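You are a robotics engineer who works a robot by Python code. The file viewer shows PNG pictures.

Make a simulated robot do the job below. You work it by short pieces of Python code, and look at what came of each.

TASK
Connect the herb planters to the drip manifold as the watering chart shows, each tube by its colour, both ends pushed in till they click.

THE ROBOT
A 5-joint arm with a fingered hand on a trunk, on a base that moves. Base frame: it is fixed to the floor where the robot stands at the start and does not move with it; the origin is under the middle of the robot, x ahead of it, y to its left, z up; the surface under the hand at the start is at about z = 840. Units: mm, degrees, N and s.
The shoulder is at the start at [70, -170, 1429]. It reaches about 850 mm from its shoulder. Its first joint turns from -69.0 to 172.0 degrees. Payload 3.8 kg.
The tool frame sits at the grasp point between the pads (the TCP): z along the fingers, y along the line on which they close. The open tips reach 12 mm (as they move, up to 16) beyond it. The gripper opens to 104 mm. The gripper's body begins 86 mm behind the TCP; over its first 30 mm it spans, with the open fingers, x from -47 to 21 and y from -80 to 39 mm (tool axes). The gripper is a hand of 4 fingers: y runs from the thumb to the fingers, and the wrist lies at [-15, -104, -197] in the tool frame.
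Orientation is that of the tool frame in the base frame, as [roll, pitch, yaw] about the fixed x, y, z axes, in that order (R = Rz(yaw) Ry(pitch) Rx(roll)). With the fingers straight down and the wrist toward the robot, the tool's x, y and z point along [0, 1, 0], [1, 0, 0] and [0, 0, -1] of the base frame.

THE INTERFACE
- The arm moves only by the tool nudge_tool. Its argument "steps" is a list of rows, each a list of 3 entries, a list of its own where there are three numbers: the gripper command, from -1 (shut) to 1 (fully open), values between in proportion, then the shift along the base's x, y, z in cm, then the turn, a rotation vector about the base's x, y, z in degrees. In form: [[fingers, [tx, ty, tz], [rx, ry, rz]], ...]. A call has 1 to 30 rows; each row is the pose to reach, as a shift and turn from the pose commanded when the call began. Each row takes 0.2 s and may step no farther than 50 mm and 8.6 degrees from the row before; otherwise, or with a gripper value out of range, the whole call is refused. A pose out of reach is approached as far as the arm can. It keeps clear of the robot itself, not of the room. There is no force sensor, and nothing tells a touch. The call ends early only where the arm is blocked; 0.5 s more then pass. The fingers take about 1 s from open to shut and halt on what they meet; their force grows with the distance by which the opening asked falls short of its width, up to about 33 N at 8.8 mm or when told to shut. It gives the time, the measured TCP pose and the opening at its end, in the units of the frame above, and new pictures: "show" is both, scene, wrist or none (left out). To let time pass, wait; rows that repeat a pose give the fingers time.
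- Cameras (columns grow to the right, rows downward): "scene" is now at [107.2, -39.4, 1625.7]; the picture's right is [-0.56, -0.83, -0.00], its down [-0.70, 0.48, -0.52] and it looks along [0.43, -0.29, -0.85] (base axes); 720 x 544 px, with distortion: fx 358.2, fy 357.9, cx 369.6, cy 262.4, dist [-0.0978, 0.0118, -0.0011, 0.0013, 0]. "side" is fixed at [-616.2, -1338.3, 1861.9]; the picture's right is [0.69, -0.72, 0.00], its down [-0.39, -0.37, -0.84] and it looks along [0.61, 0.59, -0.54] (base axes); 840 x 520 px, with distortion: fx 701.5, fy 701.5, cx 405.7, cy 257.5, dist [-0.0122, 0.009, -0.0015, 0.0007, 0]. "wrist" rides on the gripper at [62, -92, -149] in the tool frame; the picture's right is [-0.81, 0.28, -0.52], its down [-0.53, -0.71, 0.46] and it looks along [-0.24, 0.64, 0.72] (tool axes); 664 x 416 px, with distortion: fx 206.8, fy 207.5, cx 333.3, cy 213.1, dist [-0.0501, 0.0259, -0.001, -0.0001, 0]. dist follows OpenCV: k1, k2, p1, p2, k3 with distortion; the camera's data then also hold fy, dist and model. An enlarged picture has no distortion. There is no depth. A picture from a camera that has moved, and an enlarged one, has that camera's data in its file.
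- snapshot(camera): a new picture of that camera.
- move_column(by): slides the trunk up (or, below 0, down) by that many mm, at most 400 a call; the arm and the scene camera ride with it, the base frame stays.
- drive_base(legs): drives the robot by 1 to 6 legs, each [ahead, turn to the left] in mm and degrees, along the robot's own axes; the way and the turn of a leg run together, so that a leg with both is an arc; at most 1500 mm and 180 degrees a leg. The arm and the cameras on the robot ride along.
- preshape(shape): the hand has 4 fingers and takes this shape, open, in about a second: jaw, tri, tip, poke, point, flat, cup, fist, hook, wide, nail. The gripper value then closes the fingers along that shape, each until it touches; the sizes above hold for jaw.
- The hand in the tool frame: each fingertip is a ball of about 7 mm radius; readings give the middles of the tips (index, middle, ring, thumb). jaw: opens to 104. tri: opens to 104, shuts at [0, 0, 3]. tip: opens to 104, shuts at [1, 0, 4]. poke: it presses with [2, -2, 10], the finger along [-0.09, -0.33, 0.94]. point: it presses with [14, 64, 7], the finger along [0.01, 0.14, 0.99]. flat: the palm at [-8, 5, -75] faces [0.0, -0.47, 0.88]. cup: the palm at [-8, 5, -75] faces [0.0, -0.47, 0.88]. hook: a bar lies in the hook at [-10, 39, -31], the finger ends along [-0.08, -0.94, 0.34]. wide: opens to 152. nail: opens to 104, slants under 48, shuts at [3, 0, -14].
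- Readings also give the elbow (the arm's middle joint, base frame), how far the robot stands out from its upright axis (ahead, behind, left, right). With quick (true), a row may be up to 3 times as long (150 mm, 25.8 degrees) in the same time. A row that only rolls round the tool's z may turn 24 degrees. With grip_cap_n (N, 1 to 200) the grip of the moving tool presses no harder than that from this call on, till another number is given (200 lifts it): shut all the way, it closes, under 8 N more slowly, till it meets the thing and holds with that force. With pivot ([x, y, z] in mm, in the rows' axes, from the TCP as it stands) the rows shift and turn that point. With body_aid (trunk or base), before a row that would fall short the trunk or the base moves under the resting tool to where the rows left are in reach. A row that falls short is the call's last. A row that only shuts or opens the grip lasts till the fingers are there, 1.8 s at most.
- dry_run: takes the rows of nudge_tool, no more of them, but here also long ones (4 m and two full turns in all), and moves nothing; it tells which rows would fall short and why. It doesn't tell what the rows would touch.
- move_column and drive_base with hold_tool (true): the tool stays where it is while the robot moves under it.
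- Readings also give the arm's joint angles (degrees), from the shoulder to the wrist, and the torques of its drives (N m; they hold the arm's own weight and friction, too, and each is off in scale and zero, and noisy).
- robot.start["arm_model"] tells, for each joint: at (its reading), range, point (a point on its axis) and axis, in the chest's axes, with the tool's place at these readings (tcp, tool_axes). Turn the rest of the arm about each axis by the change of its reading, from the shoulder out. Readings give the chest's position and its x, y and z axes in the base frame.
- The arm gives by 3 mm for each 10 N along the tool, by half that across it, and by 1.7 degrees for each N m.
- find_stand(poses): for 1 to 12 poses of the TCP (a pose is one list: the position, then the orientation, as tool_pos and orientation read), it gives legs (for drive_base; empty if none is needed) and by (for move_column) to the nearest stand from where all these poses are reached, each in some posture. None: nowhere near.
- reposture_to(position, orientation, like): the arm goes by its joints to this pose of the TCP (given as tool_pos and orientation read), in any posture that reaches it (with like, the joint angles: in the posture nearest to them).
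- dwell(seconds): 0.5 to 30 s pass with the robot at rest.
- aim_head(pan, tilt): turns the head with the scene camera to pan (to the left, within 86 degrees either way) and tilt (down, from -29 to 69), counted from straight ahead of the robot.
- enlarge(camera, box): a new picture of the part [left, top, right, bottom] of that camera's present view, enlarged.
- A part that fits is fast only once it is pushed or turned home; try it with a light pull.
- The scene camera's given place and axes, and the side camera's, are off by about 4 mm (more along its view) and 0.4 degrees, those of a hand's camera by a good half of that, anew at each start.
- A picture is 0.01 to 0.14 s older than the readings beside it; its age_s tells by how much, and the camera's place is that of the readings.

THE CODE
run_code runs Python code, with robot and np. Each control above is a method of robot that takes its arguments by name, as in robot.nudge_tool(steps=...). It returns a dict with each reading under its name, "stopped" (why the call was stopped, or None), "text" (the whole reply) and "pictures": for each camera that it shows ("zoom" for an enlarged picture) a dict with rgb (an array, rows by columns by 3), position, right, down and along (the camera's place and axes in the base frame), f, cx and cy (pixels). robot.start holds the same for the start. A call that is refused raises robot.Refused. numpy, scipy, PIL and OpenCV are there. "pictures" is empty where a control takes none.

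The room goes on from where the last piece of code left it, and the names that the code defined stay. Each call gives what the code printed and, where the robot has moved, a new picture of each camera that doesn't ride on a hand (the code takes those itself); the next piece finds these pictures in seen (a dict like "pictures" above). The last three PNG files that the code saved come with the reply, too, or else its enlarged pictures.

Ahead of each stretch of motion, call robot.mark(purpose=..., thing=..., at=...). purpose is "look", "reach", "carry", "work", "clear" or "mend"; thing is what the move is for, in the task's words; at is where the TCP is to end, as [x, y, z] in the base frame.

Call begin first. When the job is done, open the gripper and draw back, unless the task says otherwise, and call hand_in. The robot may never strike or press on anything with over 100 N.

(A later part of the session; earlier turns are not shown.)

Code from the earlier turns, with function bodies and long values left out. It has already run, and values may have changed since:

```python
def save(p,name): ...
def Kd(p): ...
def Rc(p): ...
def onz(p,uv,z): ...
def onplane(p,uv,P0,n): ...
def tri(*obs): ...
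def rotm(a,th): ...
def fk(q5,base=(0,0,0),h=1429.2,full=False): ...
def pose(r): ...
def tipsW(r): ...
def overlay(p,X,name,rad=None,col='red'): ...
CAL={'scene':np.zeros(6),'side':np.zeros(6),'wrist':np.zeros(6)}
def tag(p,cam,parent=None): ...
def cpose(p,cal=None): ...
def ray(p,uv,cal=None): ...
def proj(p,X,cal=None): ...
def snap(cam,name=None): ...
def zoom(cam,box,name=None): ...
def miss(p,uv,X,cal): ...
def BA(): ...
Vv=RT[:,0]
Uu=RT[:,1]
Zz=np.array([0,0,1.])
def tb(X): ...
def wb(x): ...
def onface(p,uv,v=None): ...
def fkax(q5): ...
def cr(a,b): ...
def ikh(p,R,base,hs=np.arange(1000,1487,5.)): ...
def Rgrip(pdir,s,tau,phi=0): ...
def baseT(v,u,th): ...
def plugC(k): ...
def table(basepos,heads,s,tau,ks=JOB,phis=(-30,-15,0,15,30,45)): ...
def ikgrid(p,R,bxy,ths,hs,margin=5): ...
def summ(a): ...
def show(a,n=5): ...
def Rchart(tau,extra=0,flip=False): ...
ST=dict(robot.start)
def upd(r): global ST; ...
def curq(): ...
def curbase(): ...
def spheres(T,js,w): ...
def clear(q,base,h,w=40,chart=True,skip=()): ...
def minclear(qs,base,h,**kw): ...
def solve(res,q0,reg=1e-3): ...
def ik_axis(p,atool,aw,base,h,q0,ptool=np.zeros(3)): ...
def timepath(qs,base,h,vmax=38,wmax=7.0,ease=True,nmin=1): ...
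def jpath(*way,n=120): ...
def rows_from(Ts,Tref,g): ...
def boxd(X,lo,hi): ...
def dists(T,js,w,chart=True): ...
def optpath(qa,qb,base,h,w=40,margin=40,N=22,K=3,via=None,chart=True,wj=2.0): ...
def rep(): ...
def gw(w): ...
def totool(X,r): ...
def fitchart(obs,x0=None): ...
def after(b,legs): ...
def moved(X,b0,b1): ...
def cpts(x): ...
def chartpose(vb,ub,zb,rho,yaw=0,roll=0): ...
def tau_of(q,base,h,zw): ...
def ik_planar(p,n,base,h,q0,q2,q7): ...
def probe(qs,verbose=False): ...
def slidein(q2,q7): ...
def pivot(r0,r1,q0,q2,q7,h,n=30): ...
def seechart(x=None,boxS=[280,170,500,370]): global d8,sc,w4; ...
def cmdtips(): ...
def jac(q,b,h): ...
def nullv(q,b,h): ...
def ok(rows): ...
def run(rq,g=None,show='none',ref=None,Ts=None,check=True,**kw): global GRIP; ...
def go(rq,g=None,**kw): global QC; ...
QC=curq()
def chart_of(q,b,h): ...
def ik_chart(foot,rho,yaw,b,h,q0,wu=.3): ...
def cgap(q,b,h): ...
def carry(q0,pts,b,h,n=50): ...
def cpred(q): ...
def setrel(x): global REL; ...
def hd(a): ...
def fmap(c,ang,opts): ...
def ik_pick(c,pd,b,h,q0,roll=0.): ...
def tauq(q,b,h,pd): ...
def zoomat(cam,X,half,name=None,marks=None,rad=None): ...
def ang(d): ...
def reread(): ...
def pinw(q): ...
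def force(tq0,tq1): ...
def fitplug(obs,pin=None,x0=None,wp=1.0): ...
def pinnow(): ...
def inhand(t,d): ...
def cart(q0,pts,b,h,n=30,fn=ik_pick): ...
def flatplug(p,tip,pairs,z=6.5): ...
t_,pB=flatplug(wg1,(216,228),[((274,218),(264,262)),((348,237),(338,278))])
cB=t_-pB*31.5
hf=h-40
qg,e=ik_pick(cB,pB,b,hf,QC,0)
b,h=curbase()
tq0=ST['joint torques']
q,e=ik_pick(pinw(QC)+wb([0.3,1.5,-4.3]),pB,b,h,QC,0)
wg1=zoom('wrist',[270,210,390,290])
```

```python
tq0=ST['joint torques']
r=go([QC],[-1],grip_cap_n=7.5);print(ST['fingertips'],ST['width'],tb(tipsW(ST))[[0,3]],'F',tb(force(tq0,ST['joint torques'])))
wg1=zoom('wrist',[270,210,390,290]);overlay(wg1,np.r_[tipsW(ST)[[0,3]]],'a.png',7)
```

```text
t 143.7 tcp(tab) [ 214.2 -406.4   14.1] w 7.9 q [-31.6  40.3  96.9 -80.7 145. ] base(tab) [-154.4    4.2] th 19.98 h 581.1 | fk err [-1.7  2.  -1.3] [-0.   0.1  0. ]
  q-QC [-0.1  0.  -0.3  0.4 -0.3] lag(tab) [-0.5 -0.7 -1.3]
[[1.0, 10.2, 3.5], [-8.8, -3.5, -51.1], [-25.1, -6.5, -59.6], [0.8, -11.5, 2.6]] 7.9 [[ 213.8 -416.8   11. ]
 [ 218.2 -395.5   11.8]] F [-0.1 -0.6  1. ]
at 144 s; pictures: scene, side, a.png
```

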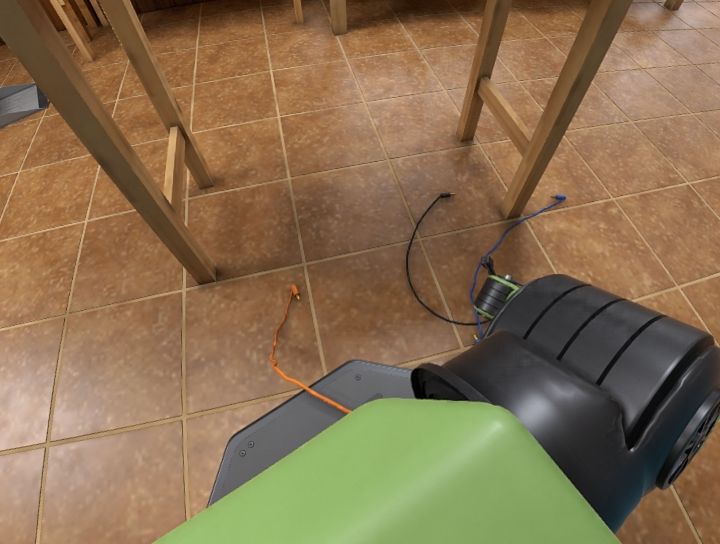

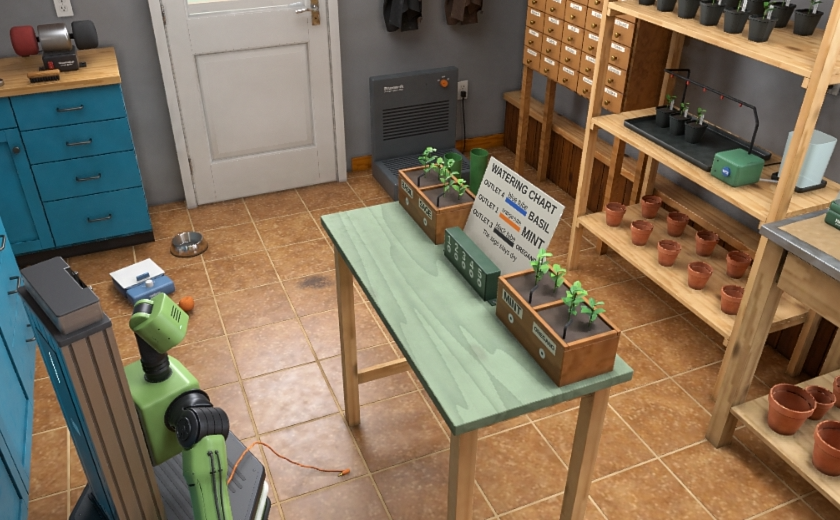

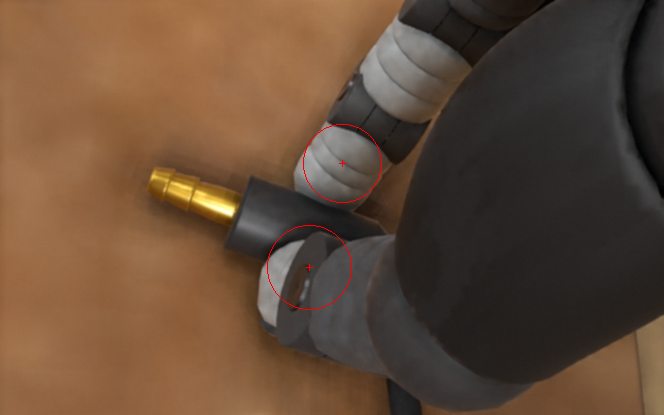

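```python
PIN=np.array([0.5,0,3.3])
b,h=curbase()
q,e=ik_pick(pinw(QC)+wb([-1.0,0.3,-3.6]),pB,b,h,QC,0)
r=go([QC,q,q],[gw(20),gw(20),gw(20)]);print(ST['fingertips'],tb(tipsW(ST))[[0,3]],'F',tb(force(tq0,ST['joint torques'])))
r=go([QC],[-1],grip_cap_n=7.5);print(ST['fingertips'],ST['width'],tb(tipsW(ST))[[0,3]],'F',tb(force(tq0,ST['joint torques'])))
wg1=zoom('wrist',[270,210,390,290]);overlay(wg1,np.r_[tipsW(ST)[[0,3]]],'a.png',7)
```

```text
t 145.3 tcp(tab) [ 214.1 -406.    12.6] w 19.9 q [-31.2  40.   96.4 -80.6 144.4] base(tab) [-154.7    4.5] th 19.99 h 581.3 | fk err [-1.5  2.4 -1.7] [ 0.1 -0.   0.2]
  q-QC [-0.1  0.2  0.   0.4 -0.2] lag(tab) [ 0.7 -0.5  0.2]
[[0.5, 16.8, 4.1], [-8.1, -4.1, -46.7], [-25.8, -7.8, -56.0], [0.2, -18.0, 2.5]] [[ 211.9 -422.7    8.8]
 [ 219.  -388.6   10.2]] F [ 1.6 -2.6  8. ]
t 146.0 tcp(tab) [ 211.1 -408.1   13.8] w 5.2 q [-31.3  40.2  96.4 -80.9 144.4] base(tab) [-153.7    4.2] th 19.97 h 581.7 | fk err [ 1.2  0.8 -1.5] [-0.   0.1 -0.2]
  q-QC [-0.2  0.4  0.   0.1 -0.2] lag(tab) [-0.  -2.7  1.2]
[[1.0, 12.9, 6.1], [-8.1, -4.1, -46.7], [-25.8, -7.8, -56.0], [-0.1, -11.8, 3.4]] 5.2 [[ 210.8 -421.2    8.2]
 [ 214.5 -396.7   10.4]] F [-0.4 -4.  10.3]
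at 146 s; pictures: scene, side, a.png
```

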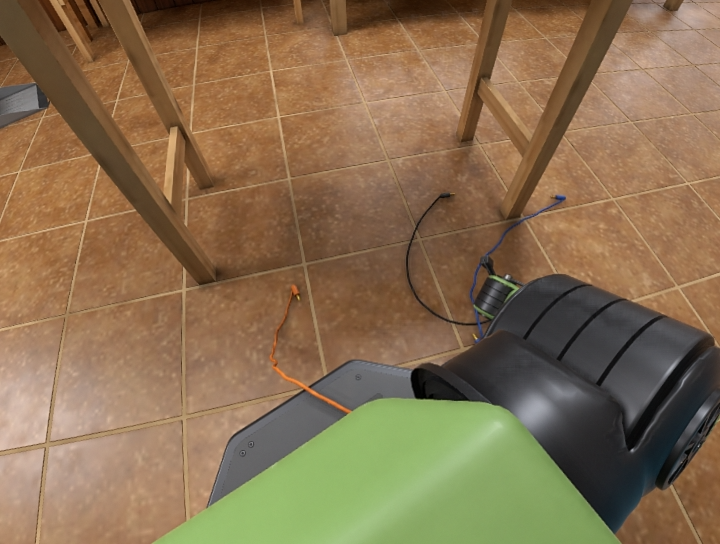

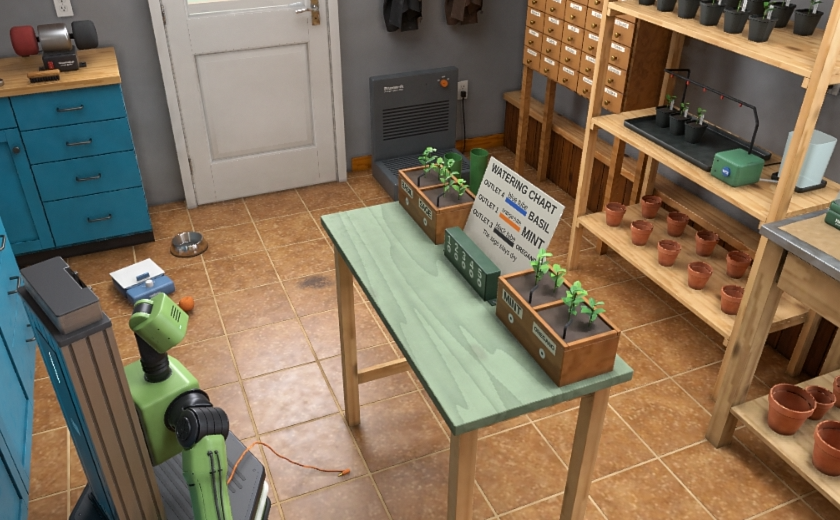

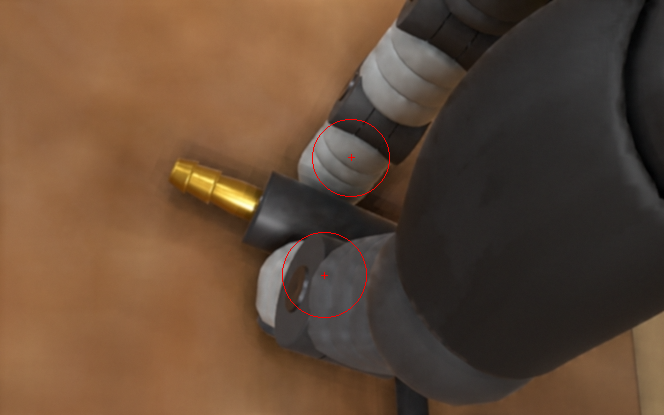

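```python
b,h=curbase();p0=pinw(QC);qs=[]
for dz in (1.5,2.5,3.5,6,12,20):
    q,e=ik_pick(p0+wb([0,0,dz]),pB,b,h,qs[-1] if qs else QC,0);qs.append(q)
r=go(qs);print(ST['fingertips'],ST['width'],tb(tipsW(ST))[[0,3]],'F',tb(force(tq0,ST['joint torques'])))
wg1=zoom('wrist',[270,210,390,290]);overlay(wg1,np.r_[tipsW(ST)[[0,3]]],'a.png',7)
```

```text
t 147.9 tcp(tab) [ 212.4 -406.    30.7] w 8.2 q [-34.4  42.5 101.  -81.7 148.7] base(tab) [-153.4    3.9] th 19.99 h 581.7 | fk err [ 0.4  0.4 -0.6] [-0.   0.   0.1]
  q-QC [-0.   0.1 -0.3  0.5 -0.4] lag(tab) [ 0.3 -1.  -0.9]
[[1.2, 10.4, 4.3], [-9.2, -2.4, -54.0], [-24.6, -5.6, -62.2], [0.5, -12.6, 3.1]] 8.2 [[ 212.5 -416.7   27. ]
 [ 216.6 -394.    27.9]] F [-0.3  0.6 -0.1]
at 148 s; pictures: scene, side, a.png
```

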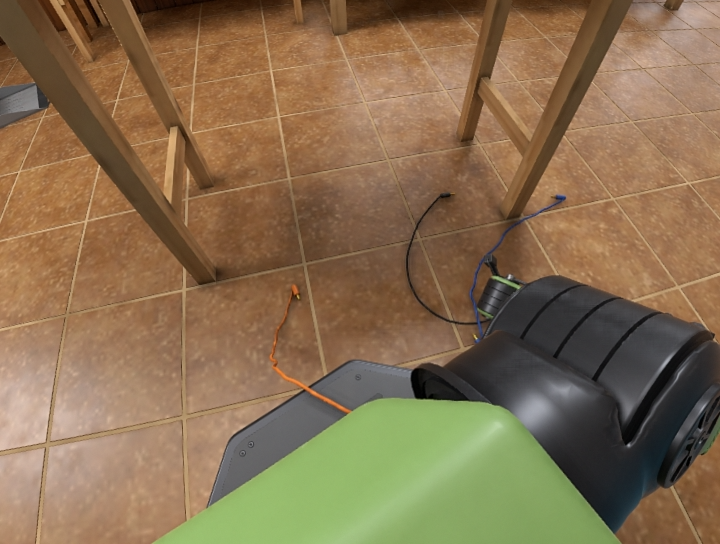

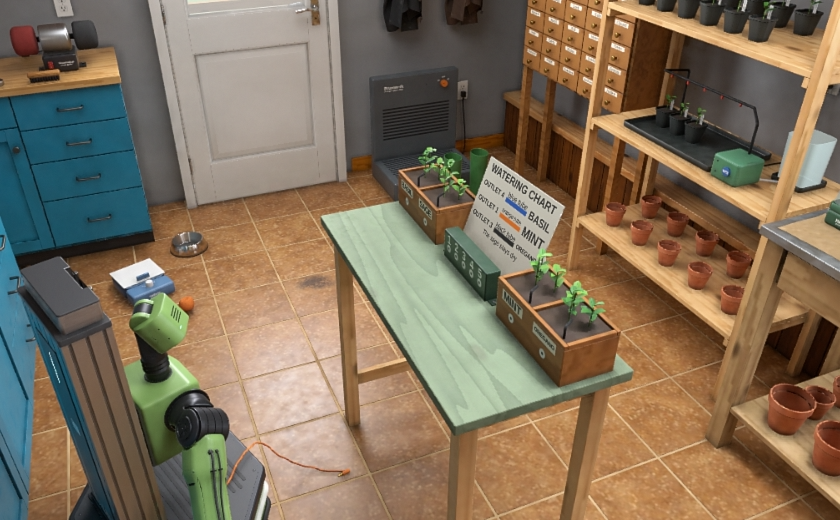

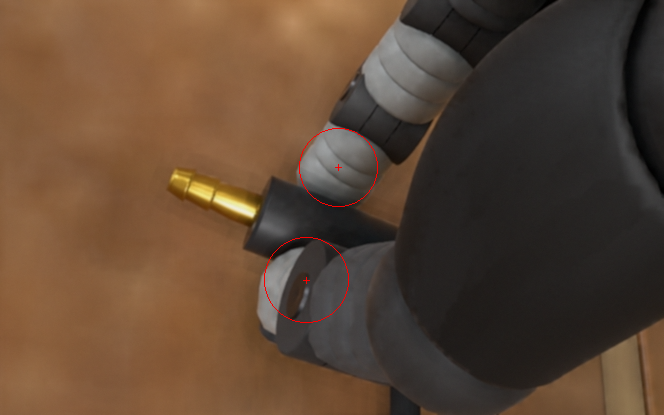

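```python
t_,d_,e=fitplug([(wg1,'tip',(171,180)),(wg1,'front',(257,213)),(wg1,'side',(271,177)),(wg1,'side',(243,249)),(wg1,'side',(392,227))],pinnow(),(pinnow()+pB*30,pB),wp=.15)
print(tb(t_),tb(d_).round(2),e);inhand(t_,d_)
robot.mark(purpose='carry',thing='black tube to outlet 3',at=wb([655,-121,884]).round().tolist())
r=upd(robot.move_column(by=200));rep();print(ST['fingertips'],ST['width'])
wg1=zoom('wrist',[270,210,390,290],'a.png');w5=snap('wrist','b.png')
```

```text
[ 241.3 -407.2   29.2] [ 1.  -0.2  0.1] 0.1479965581119225
tip in tool [26.6 -5.2 10.1] tau 10.5 yaw -3.7 grip behind tip 26.7 axis off pinch [-0.4 -2.4  1.6]
t 150.7 tcp(tab) [ 212.1 -404.9  230.2] w 6.0 q [-34.5  42.6 101.2 -81.8 148.9] base(tab) [-153.5    3.2] th 19.99 h 779.8 | fk err [-0.  -1.2 -1.1] [-0.  -0.1  0.1]
[[1.2, 10.4, 4.3], [-9.2, -2.4, -54.0], [-25.1, -6.6, -61.6], [0.5, -12.6, 3.1]] 6.0
at 151 s; pictures: scene, side, a.png, b.png
```

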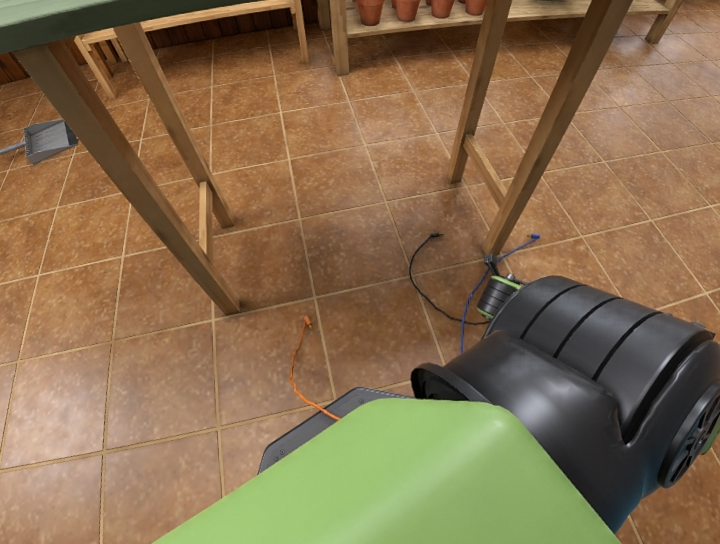

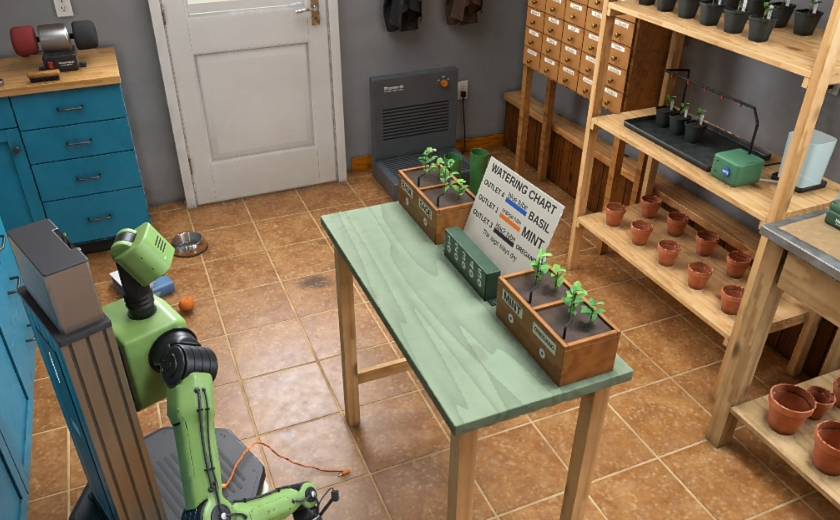

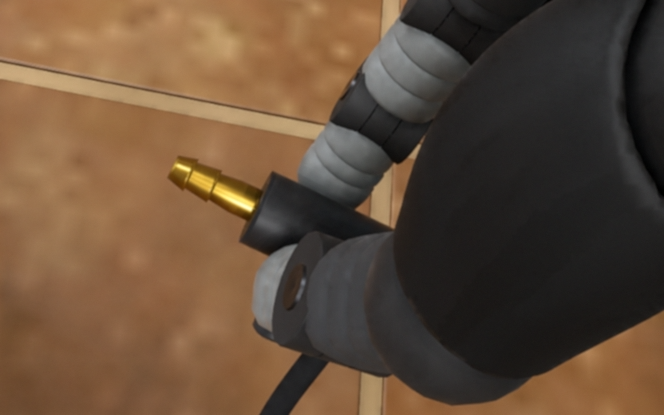

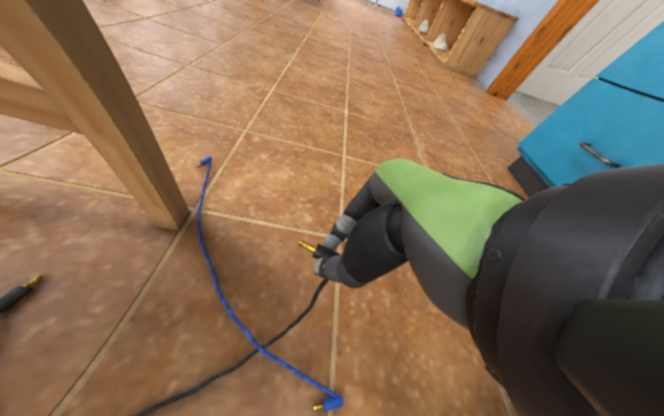

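```python
r=upd(robot.move_column(by=340));rep();print(ST['fingertips'],ST['width'])
wg1=zoom('wrist',[270,210,390,290],'a.png');w5=snap('wrist','b.png')
```

```text
t 155.4 tcp(tab) [ 212.5 -406.9  568.7] w 6.8 q [-34.6  42.7 101.3 -82.  148.9] base(tab) [-153.1    3.2] th 19.99 h 1119.6 | fk err [0.  0.3 0.9] [-0.1  0.   0.1]
[[1.2, 10.4, 4.3], [-9.2, -2.4, -54.0], [-25.1, -6.6, -61.6], [0.5, -12.6, 3.1]] 6.8
at 156 s; pictures: scene, side, a.png, b.png
```

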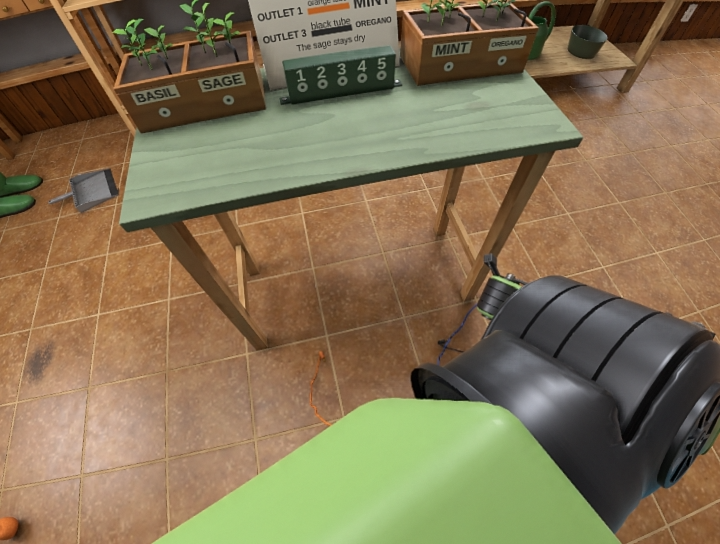

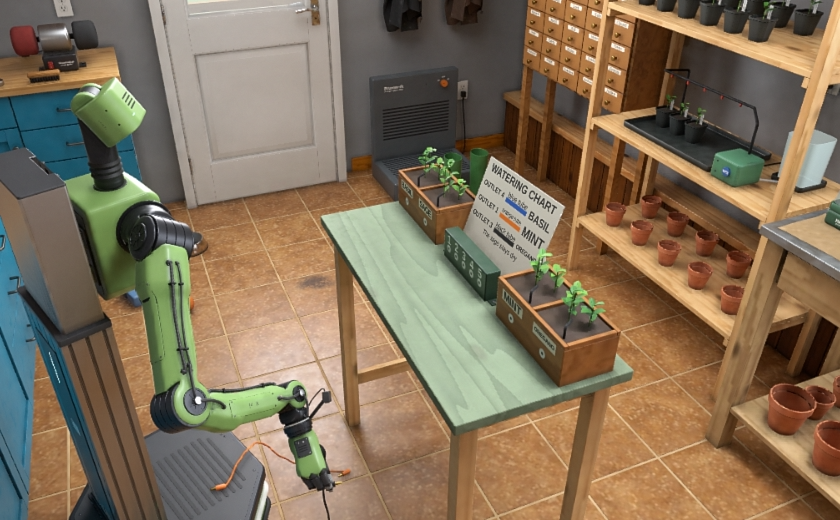

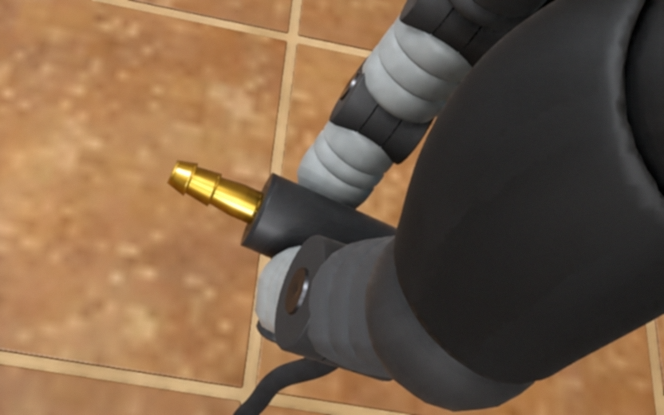

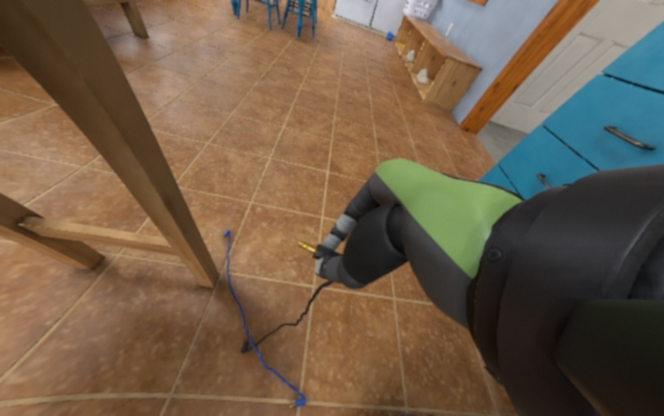

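```python
r=upd(robot.move_column(by=320));rep();print(ST['fingertips'],ST['width'])
wg1=zoom('wrist',[270,210,390,290],'a.png');w5=zoom('wrist',[180,240,400,416],'b.png');d9=zoomat('side',pinnow(),50,'c.png')
```

```text
t 160.8 tcp(tab) [ 212.9 -407.2  888.6] w 6.8 q [-34.5  42.7 101.1 -81.8 148.9] base(tab) [-153.3    2.4] th 19.99 h 1440.2 | fk err [-0.2 -0.8  1.2] [-0.1 -0.1  0.1]
[[1.2, 10.4, 4.3], [-9.2, -2.4, -54.0], [-25.1, -6.6, -61.6], [0.5, -12.6, 3.1]] 6.8
at 162 s; pictures: scene, side, a.png, b.png, c.png
```

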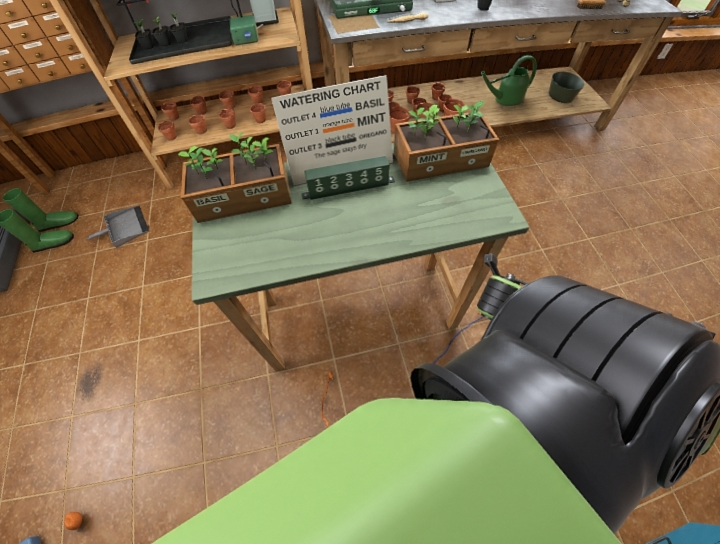

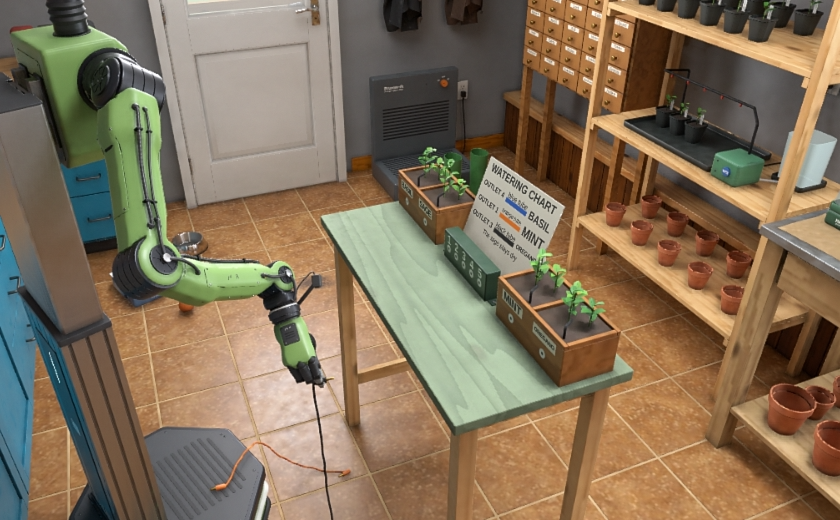

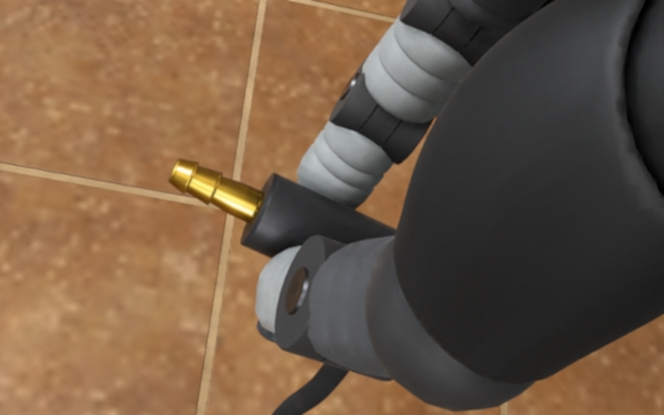

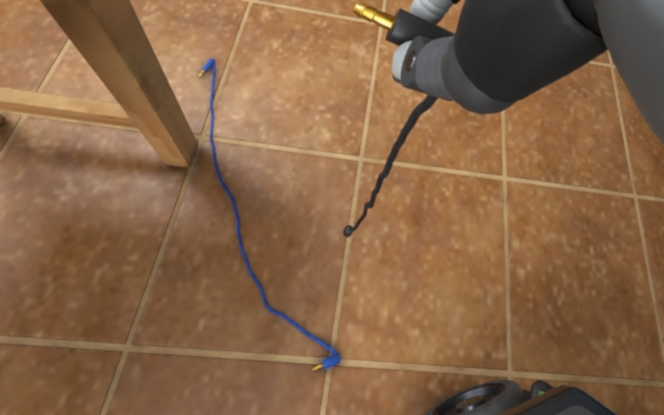

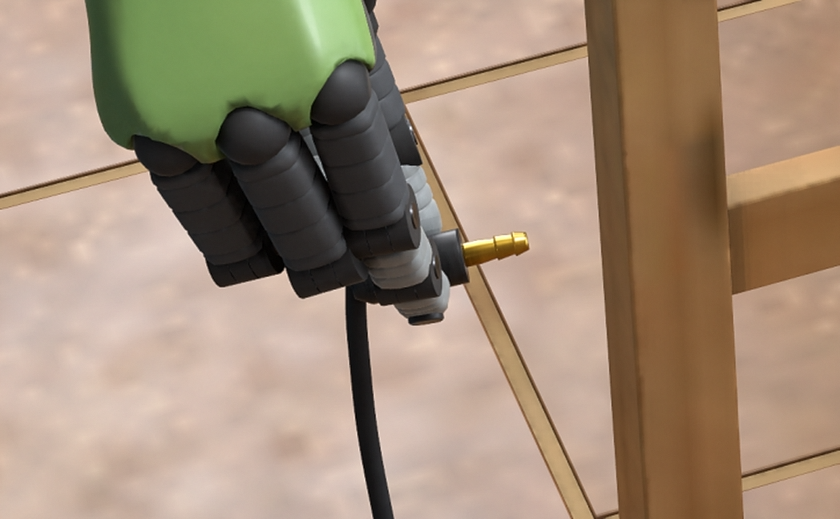

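```python
t_,d_,e=fitplug([(wg1,'tip',(174,170)),(wg1,'front',(258,210)),(wg1,'side',(274,174)),(wg1,'side',(242,245)),(wg1,'side',(392,228)),(d9,'tip',(528,241)),(d9,'front',(464,255)),(d9,'side',(457,229)),(d9,'side',(468,282))],None,(pinnow()+pB*30,pB))
print(tb(t_),tb(d_).round(2),e);TT,DD=inhand(t_,d_)
overlay(d9,np.r_[tipsW(ST),[t_]],'a.png',7)
def ik_ins(tip,b,h,q0,axis=None):
    return ik_axis(tip,DD,Vv if axis is None else axis,b,h,q0,TT)
def phiq(q,b,h): return np.degrees(np.arcsin(fk(q,b,h)[2,1]))
def cond(q,b,h):
    J=jac(q,b,h);A=np.array([Uu,Zz]);M=np.r_[J[:3],A@J[3:]*4];Mi=np.linalg.inv(M);roll=Vv@J[3:]@Mi
    return np.abs(Mi).max().round(2),(roll[:3]*10).round(1)
def ins_table(u,bases,hs=(1250,1300,1350,1400,1440,1480),seeds=([0,25,90,-80,120],[25,0,70,-70,90],[-25,45,90,-80,150])):
    for bb in bases:
        b=baseT(*bb);o=[]
        for h in hs:
            S=[]
            for s0 in seeds:
                q,e=ik_ins(wb([688,u,880]),b,h,s0)
                if e<0.3 and not any(np.abs(q-x).max()<2 for x in S) and q[2]>25 and np.all(np.abs(q[3:])<[110,165]):S.append(q)
            for q in S:o.append('   h%d phi %d q %s cond %s'%(h,phiq(q,b,h),q.round().astype(int),cond(q,b,h)[0]))
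        print(bb);print('\n'.join(o))
ins_table(-121,[(-153+.94*d,3+.342*d,th) for d in (130,200) for th in (0,10,20,30)])
```

```text
[ 242.  -410.5  885.9] [ 1.  -0.2  0.1] 0.13816902105724518
tip in tool [26.9 -3.2 11.4] tau 10.7 yaw -0.6 grip behind tip 27.1 axis off pinch [-0.5 -1.8  2.7]
(-30.80000000000001, 47.46, 0)
   h1250 phi -35 q [ 53   3  50 -94  94] cond 0.48
   h1300 phi -35 q [ 52   3  41 -85  95] cond 0.61
(-30.80000000000001, 47.46, 10)
   h1250 phi -28 q [  45   13   63 -101   98] cond 0.37
   h1300 phi -28 q [ 43  13  57 -93  98] cond 0.41
   h1350 phi -29 q [ 43  12  47 -83  99] cond 0.5
   h1400 phi -30 q [ 48  11  28 -68  99] cond 0.99
(-30.80000000000001, 47.46, 20)
   h1250 phi -19 q [  38   24   73 -106  102] cond 0.31
   h1300 phi -20 q [ 35  22  67 -98 103] cond 0.33
   h1350 phi -21 q [ 35  21  58 -89 104] cond 0.37
   h1400 phi -22 q [ 36  20  46 -78 105] cond 0.47
   h1440 phi -24 q [ 41  19  30 -65 104] cond 0.86
(-30.80000000000001, 47.46, 30)
   h1300 phi -10 q [  27   32   73 -103  109] cond 0.29
   h1350 phi -11 q [ 26  30  65 -94 111] cond 0.31
   h1400 phi -13 q [ 27  28  55 -83 112] cond 0.36
   h1440 phi -15 q [ 29  27  43 -73 112] cond 0.47
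(35.0, 71.4, 0)
   h1250 phi -32 q [  39    6   76 -107   93] cond 0.3
   h1300 phi -32 q [ 36   5  71 -99  94] cond 0.31
   h1350 phi -32 q [ 35   5  62 -90  94] cond 0.34
   h1400 phi -33 q [ 36   5  51 -79  94] cond 0.42
   h1440 phi -33 q [ 39   5  37 -68  94] cond 0.61
(35.0, 71.4, 10)
   h1300 phi -24 q [  30   15   80 -103   99] cond 0.27
   h1350 phi -25 q [ 28  14  73 -94 100] cond 0.29
   h1400 phi -26 q [ 28  13  63 -84 101] cond 0.32
   h1440 phi -26 q [ 29  13  53 -75 101] cond 0.38
   h1480 phi -27 q [ 33  12  38 -64 100] cond 0.56
(35.0, 71.4, 20)
   h1300 phi -15 q [  22   25   87 -107  106] cond 0.24
   h1350 phi -16 q [ 20  24  80 -98 107] cond 0.25
   h1400 phi -17 q [ 20  22  71 -89 108] cond 0.27
   h1440 phi -19 q [ 21  21  62 -80 109] cond 0.3
   h1480 phi -20 q [ 23  20  50 -70 108] cond 0.37
(35.0, 71.4, 30)
   h1350 phi -6 q [  12   33   84 -102  116] cond 0.22
   h1400 phi -8 q [ 12  31  76 -93 117] cond 0.24
   h1440 phi -10 q [ 12  29  67 -84 118] cond 0.26
   h1480 phi -12 q [ 15  27  57 -75 117] cond 0.3
at 162 s; pictures: a.png
```

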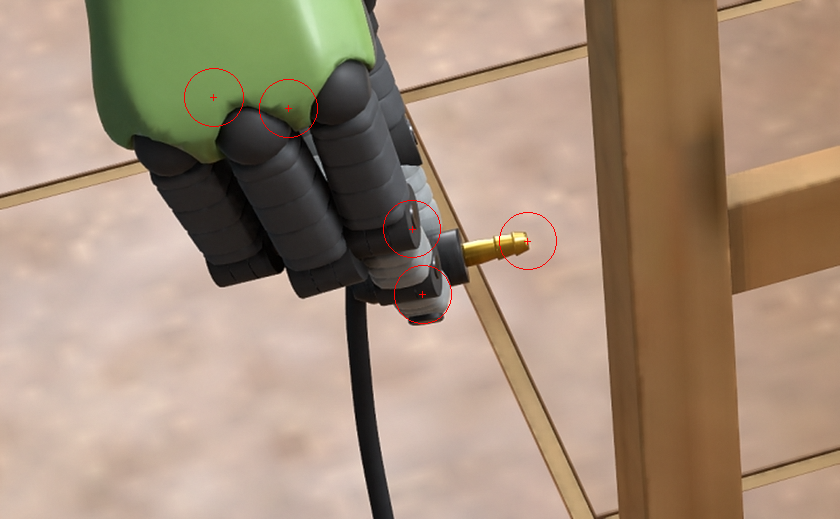

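```python
r=upd(robot.drive_base(legs=[[190,0]]));rep();print(ST['fingertips'],ST['width'])
wg1=zoom('wrist',[270,210,390,290],'a.png');d9=zoom('side',[170,400,400,520],'b.png');w5=snap('wrist','c.png')
```

```text
t 167.4 tcp(tab) [ 388.  -341.4  889.9] w 6.8 q [-34.6  42.7 101.4 -82.  148.9] base(tab) [22.4 66.3] th 20.08 h 1439.5 | fk err [ 0.4 -1.2 -0.2] [-0.   0.2  0. ]
[[1.2, 10.4, 4.3], [-9.2, -2.4, -54.0], [-25.1, -6.6, -61.6], [0.5, -12.6, 3.1]] 6.8
at 168 s; pictures: scene, side, a.png, b.png, c.png
```

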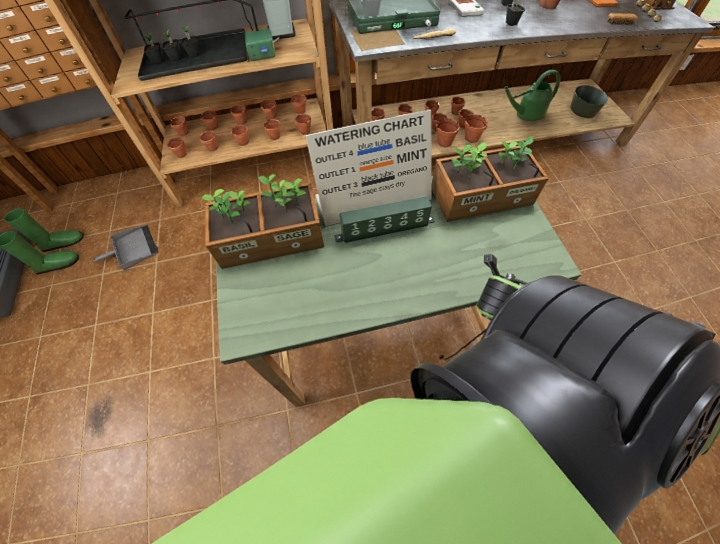

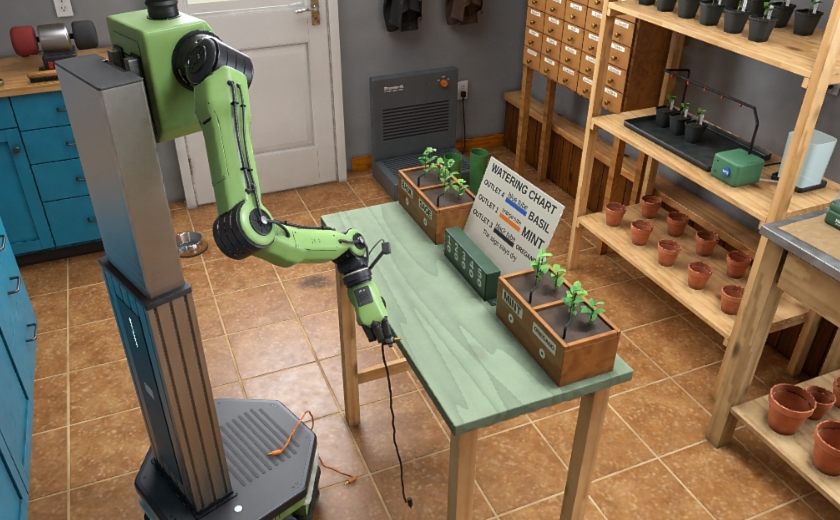

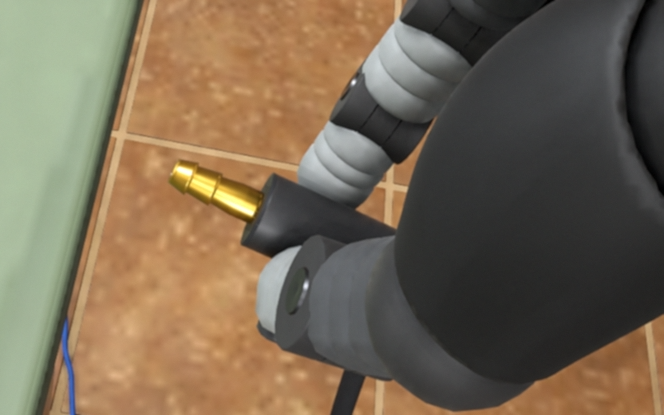

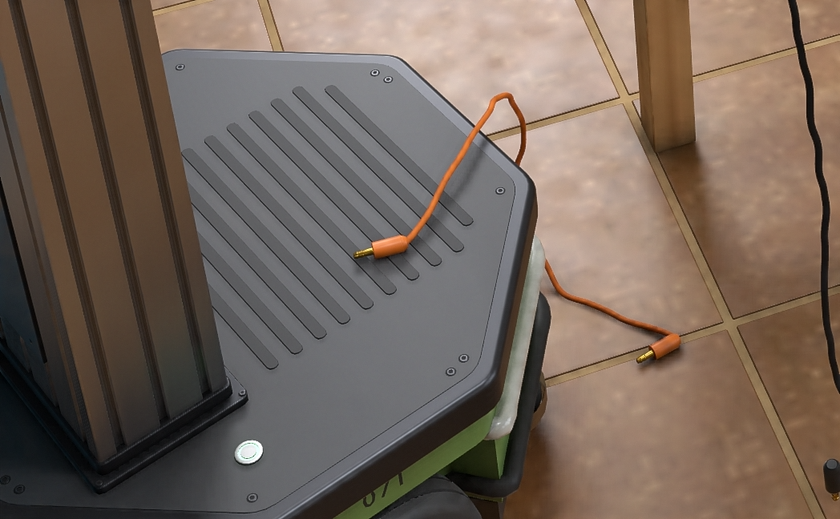

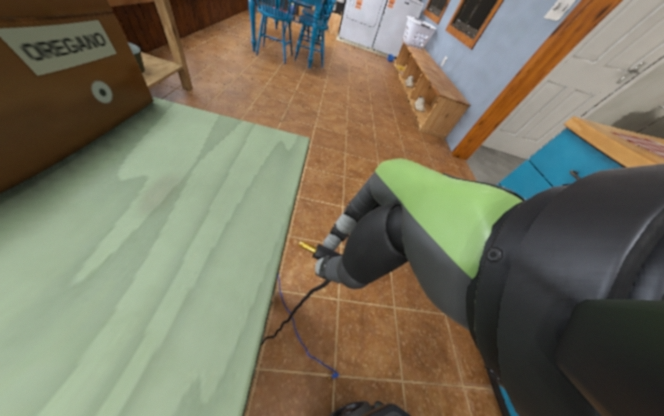

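```python
SOC={'o1':[682.3,-33.2,879.8],'o3':[682.3,-121.2,879.8],'o4':[682.3,-165.2,879.8],'mint':[682.3,-366.6,879.6],'oregano':[682.3,-502.1,879.6],'basil':[682.3,260,880.3]}
b,h=curbase();S_=wb(SOC['o3'])
qp,e=ik_ins(S_-Vv*30,b,h,[20,21,65,-80,108]);print(qp,e,phiq(qp,b,h))
way=optpath(QC,qp,b,h,w=10,margin=45);print(minclear(way,b,h,w=10))
for q in way[::15]:print(q,tb(fk(q,b,h)[:3,3]))
rq=timepath(way,b,h,vmax=26,wmax=5);print(len(rq))
r=go(rq);print(ST['fingertips'],ST['width'])
def tipnow(): T=pose(ST);return T[:3,3]+T[:3,:3]@TT
def look(S,half=(60,22,22)):
    global iw,id_,isc
    m=(tipnow()+S)/2
    iw=zoomat('wrist',m,half[0],'a.png',np.array([tipnow(),S]));id_=zoomat('side',m,half[1],'b.png',np.array([tipnow(),S]));isc=zoomat('scene',m,half[2],'c.png',np.array([tipnow(),S]))
    print('pred tip/socket px  wrist',proj(iw,[tipnow(),S]).round().tolist(),'side',proj(id_,[tipnow(),S]).round().tolist(),'scene',proj(isc,[tipnow(),S]).round().tolist())
look(S_,(70,28,28))
```

```text
[ 16.1  20.8  69.5 -83.2 110.3] 3.6103580558850387e-06 -18.934742378923705
{'table': (32, 7), 'plR': (116, 6), 'plL': (154, 4), 'man': (48, 7), 'plantsR': (144, 6), 'plantsL': (141, 4), 'chart': (135, 7)}
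[-34.4  42.4 101.3 -82.2 149.1] [ 388.7 -341.4  888.8]
[-27.8  40.  101.  -85.1 143.2] [ 422.7 -313.7  893.7]
[-21.6  37.4  99.5 -86.6 137.7] [ 454.  -287.7  895.7]
[-15.5  34.7  96.9 -87.1 132.5] [ 483.8 -262.5  895.2]
[ -9.1  32.   94.  -88.2 127.3] [ 514.8 -235.6  898.5]
[ -2.2  29.4  91.  -90.1 122.2] [ 547.  -206.9  907.3]
[  4.7  26.7  86.4 -90.8 117.4] [ 577.8 -179.   912.9]
[ 10.9  23.8  78.8 -88.3 113.4] [ 604.3 -152.4  904.2]
15
t 175.0 tcp(tab) [ 624.8 -125.6  886.1] w 7.7 q [ 15.9  20.9  69.8 -83.  110.1] base(tab) [23.  67.4] th 20.08 h 1440.1 | fk err [ 0.1 -0.  -0. ] [-0.1 -0.1 -0.1]
  q-QC [-0.2  0.1  0.3  0.2 -0.2] lag(tab) [ 0.6 -0.6  0.7]
[[1.2, 10.4, 4.3], [-9.2, -2.4, -54.0], [-25.1, -6.6, -61.6], [0.5, -12.6, 3.1]] 7.7
pred tip/socket px  wrist [[406.0, 242.0], [264.0, 174.0]] side [[350.0, 276.0], [502.0, 249.0]] scene [[371.0, 331.0], [335.0, 225.0]]
at 177 s; pictures: scene, side, a.png, b.png, c.png
```

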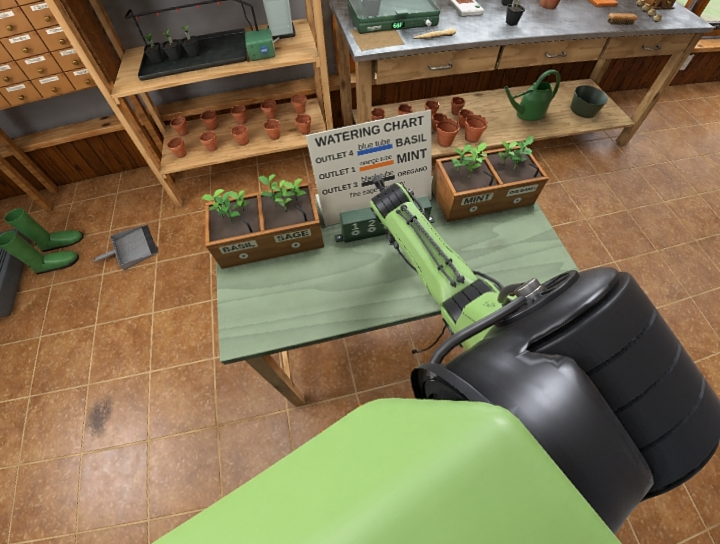

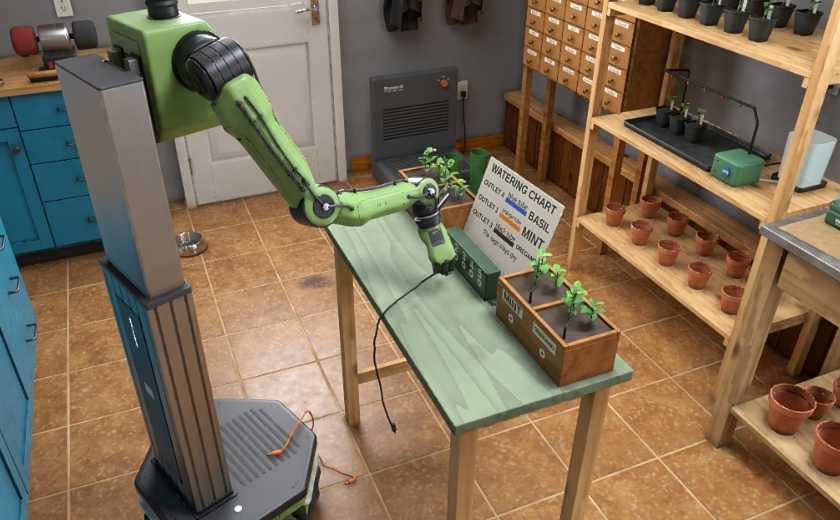

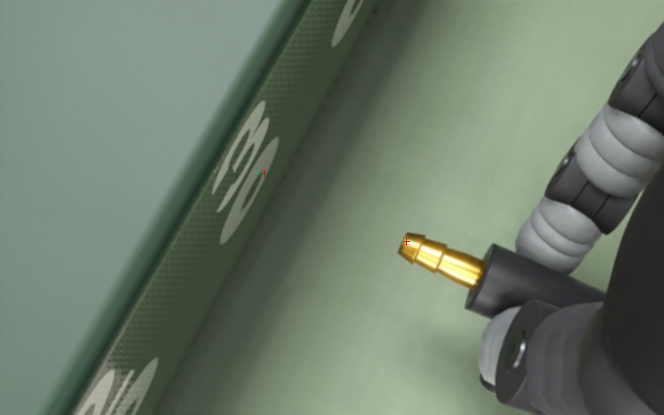

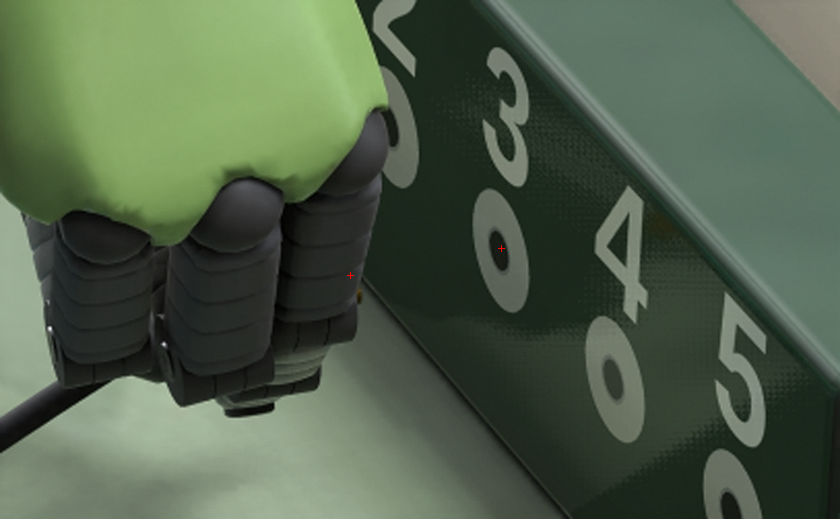

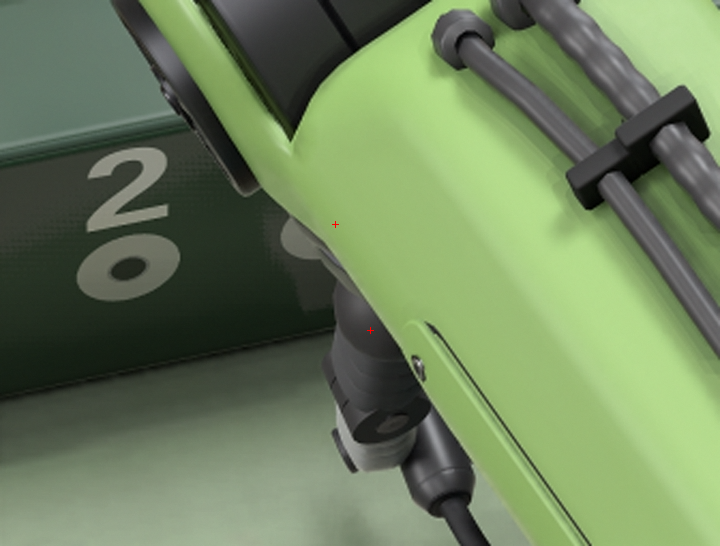

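```python
import inspect, time
rep()
print(TT,DD,QC,S_)
```

```text
t 175.0 tcp(tab) [ 624.8 -125.6  886.1] w 7.7 q [ 15.9  20.9  69.8 -83.  110.1] base(tab) [23.  67.4] th 20.08 h 1440.1 | fk err [ 0.1 -0.  -0. ] [-0.1 -0.1 -0.1]
[26.9 -3.2 11.4] [ 1.  -0.   0.2] [ 16.1  20.8  69.5 -83.2 110.3] [ 577.4 -383.2  879.8]
at 177 s; pictures: none, as the robot has not moved
```

```python
look(S_,(70,28,28))
print(tb(tipnow()),tb(S_))
T=pose(ST);print(tb(T[:3,:3]@DD), T[:3,:3])
for p in (iw,id_,isc): print(p['rgb'].shape, tb(cpose(p,None)[0]))
isc=snap('wrist','c.png')
```

```text
pred tip/socket px  wrist [[406.0, 239.0], [265.0, 171.0]] side [[350.0, 276.0], [502.0, 249.0]] scene [[371.0, 331.0], [335.0, 225.0]]
[ 653.4 -120.6  881.2] [ 682.3 -121.2  879.8]
[1. 0. 0.] [[ 0.9 -0.4  0.3]
 [-0.4 -0.9  0.2]
 [ 0.2 -0.3 -0.9]]
(415, 664, 3) [ 658.3  -88.3 1062.5]
(519, 840, 3) [  -31.  -1471.6  1861.9]
(546, 720, 3) [ 135.1   67.7 1639.9]
at 182 s; pictures: a.png, b.png, c.png
```

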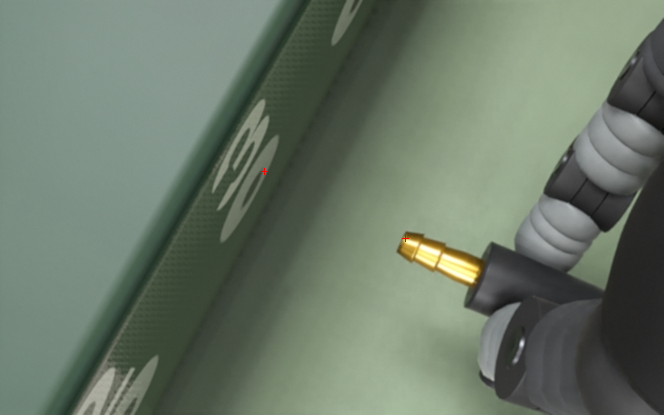

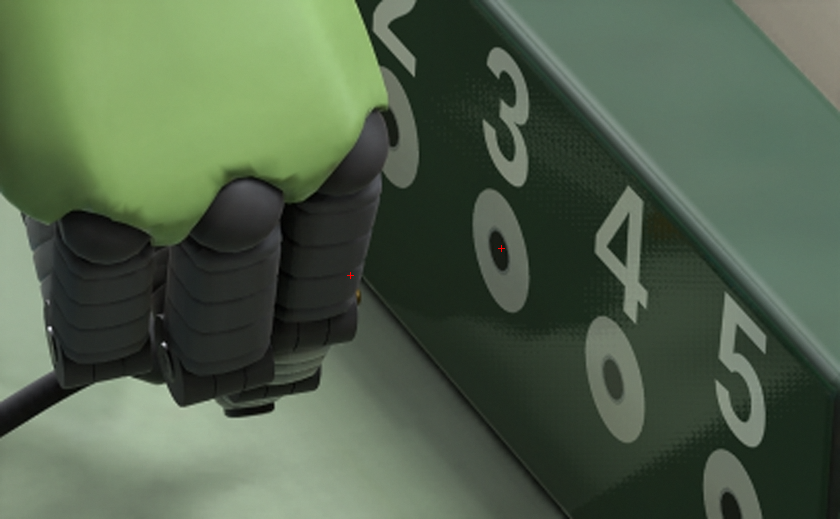

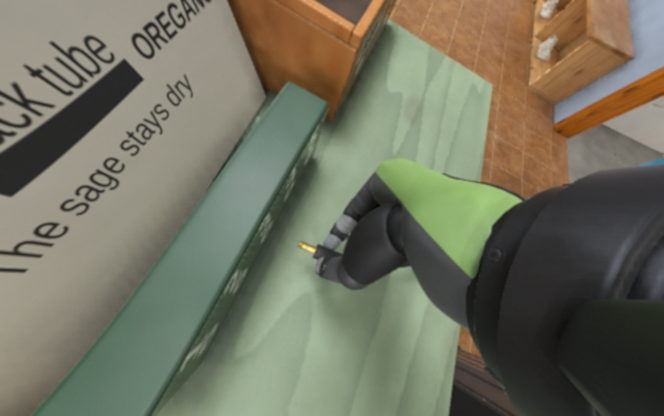

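```python
Sx,e=tri((iw,(249,189)),(id_,(500,250)));print('socket',tb(Sx),e)
for uv in [(360,295),(357,296),(355,298)]:
    Tx,e=tri((iw,(403,246)),(id_,uv));print('tip',tb(Tx),e,'diff',tb(Sx)-tb(Tx))
# ring ends
for uv in [(277,137),(222,242)]:
    print('ring end on z=879.8',tb(onz(iw,uv,879.8)))
print('tip on z', [tb(onz(iw,(403,246),z)) for z in (875,878,881)])
print('front on z', [tb(onz(iw,(480,277),z)) for z in (875,878,881)])
print(CAL)
from PIL import Image
Image.fromarray(id_['rgb'][240:340,300:420]).resize((840,700),Image.BICUBIC).save('a.png')
z=zoomat('wrist',(tipnow()+S_)/2,50,'b.png')
z2=zoomat('side',tipnow(),12,'c.png')
```

```text
socket [ 683.8 -117.6  877. ] [0.1, 0.1]
tip [ 654.2 -120.4  876.9] [1.2, 1.2] diff [29.5  2.8  0.2]
tip [ 654.  -120.3  876.7] [0.9, 0.9] diff [29.8  2.8  0.4]
tip [ 653.8 -120.3  876.3] [0.7, 0.7] diff [29.9  2.8  0.7]
ring end on z=879.8 [ 683.4 -128.   879.8]
ring end on z=879.8 [ 682.9 -106.5  879.8]
tip on z [array([ 653.1, -120.2,  875. ]), array([ 653.2, -119.7,  878. ]), array([ 653.3, -119.2,  881. ])]
front on z [array([ 637., -121.,  875.]), array([ 637.4, -120.5,  878. ]), array([ 637.7, -120. ,  881. ])]
{'scene': array([ 0.9, -0.1, -3.7, -0.2,  0. ,  0.1]), 'side': array([-0.1, -0.8,  1.3,  0.2, -0.2,  0.2]), 'wrist': array([-0.6,  0.7,  1.4, -0.1,  0.1, -0.1])}
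at 185 s; pictures: a.png, b.png, c.png
```

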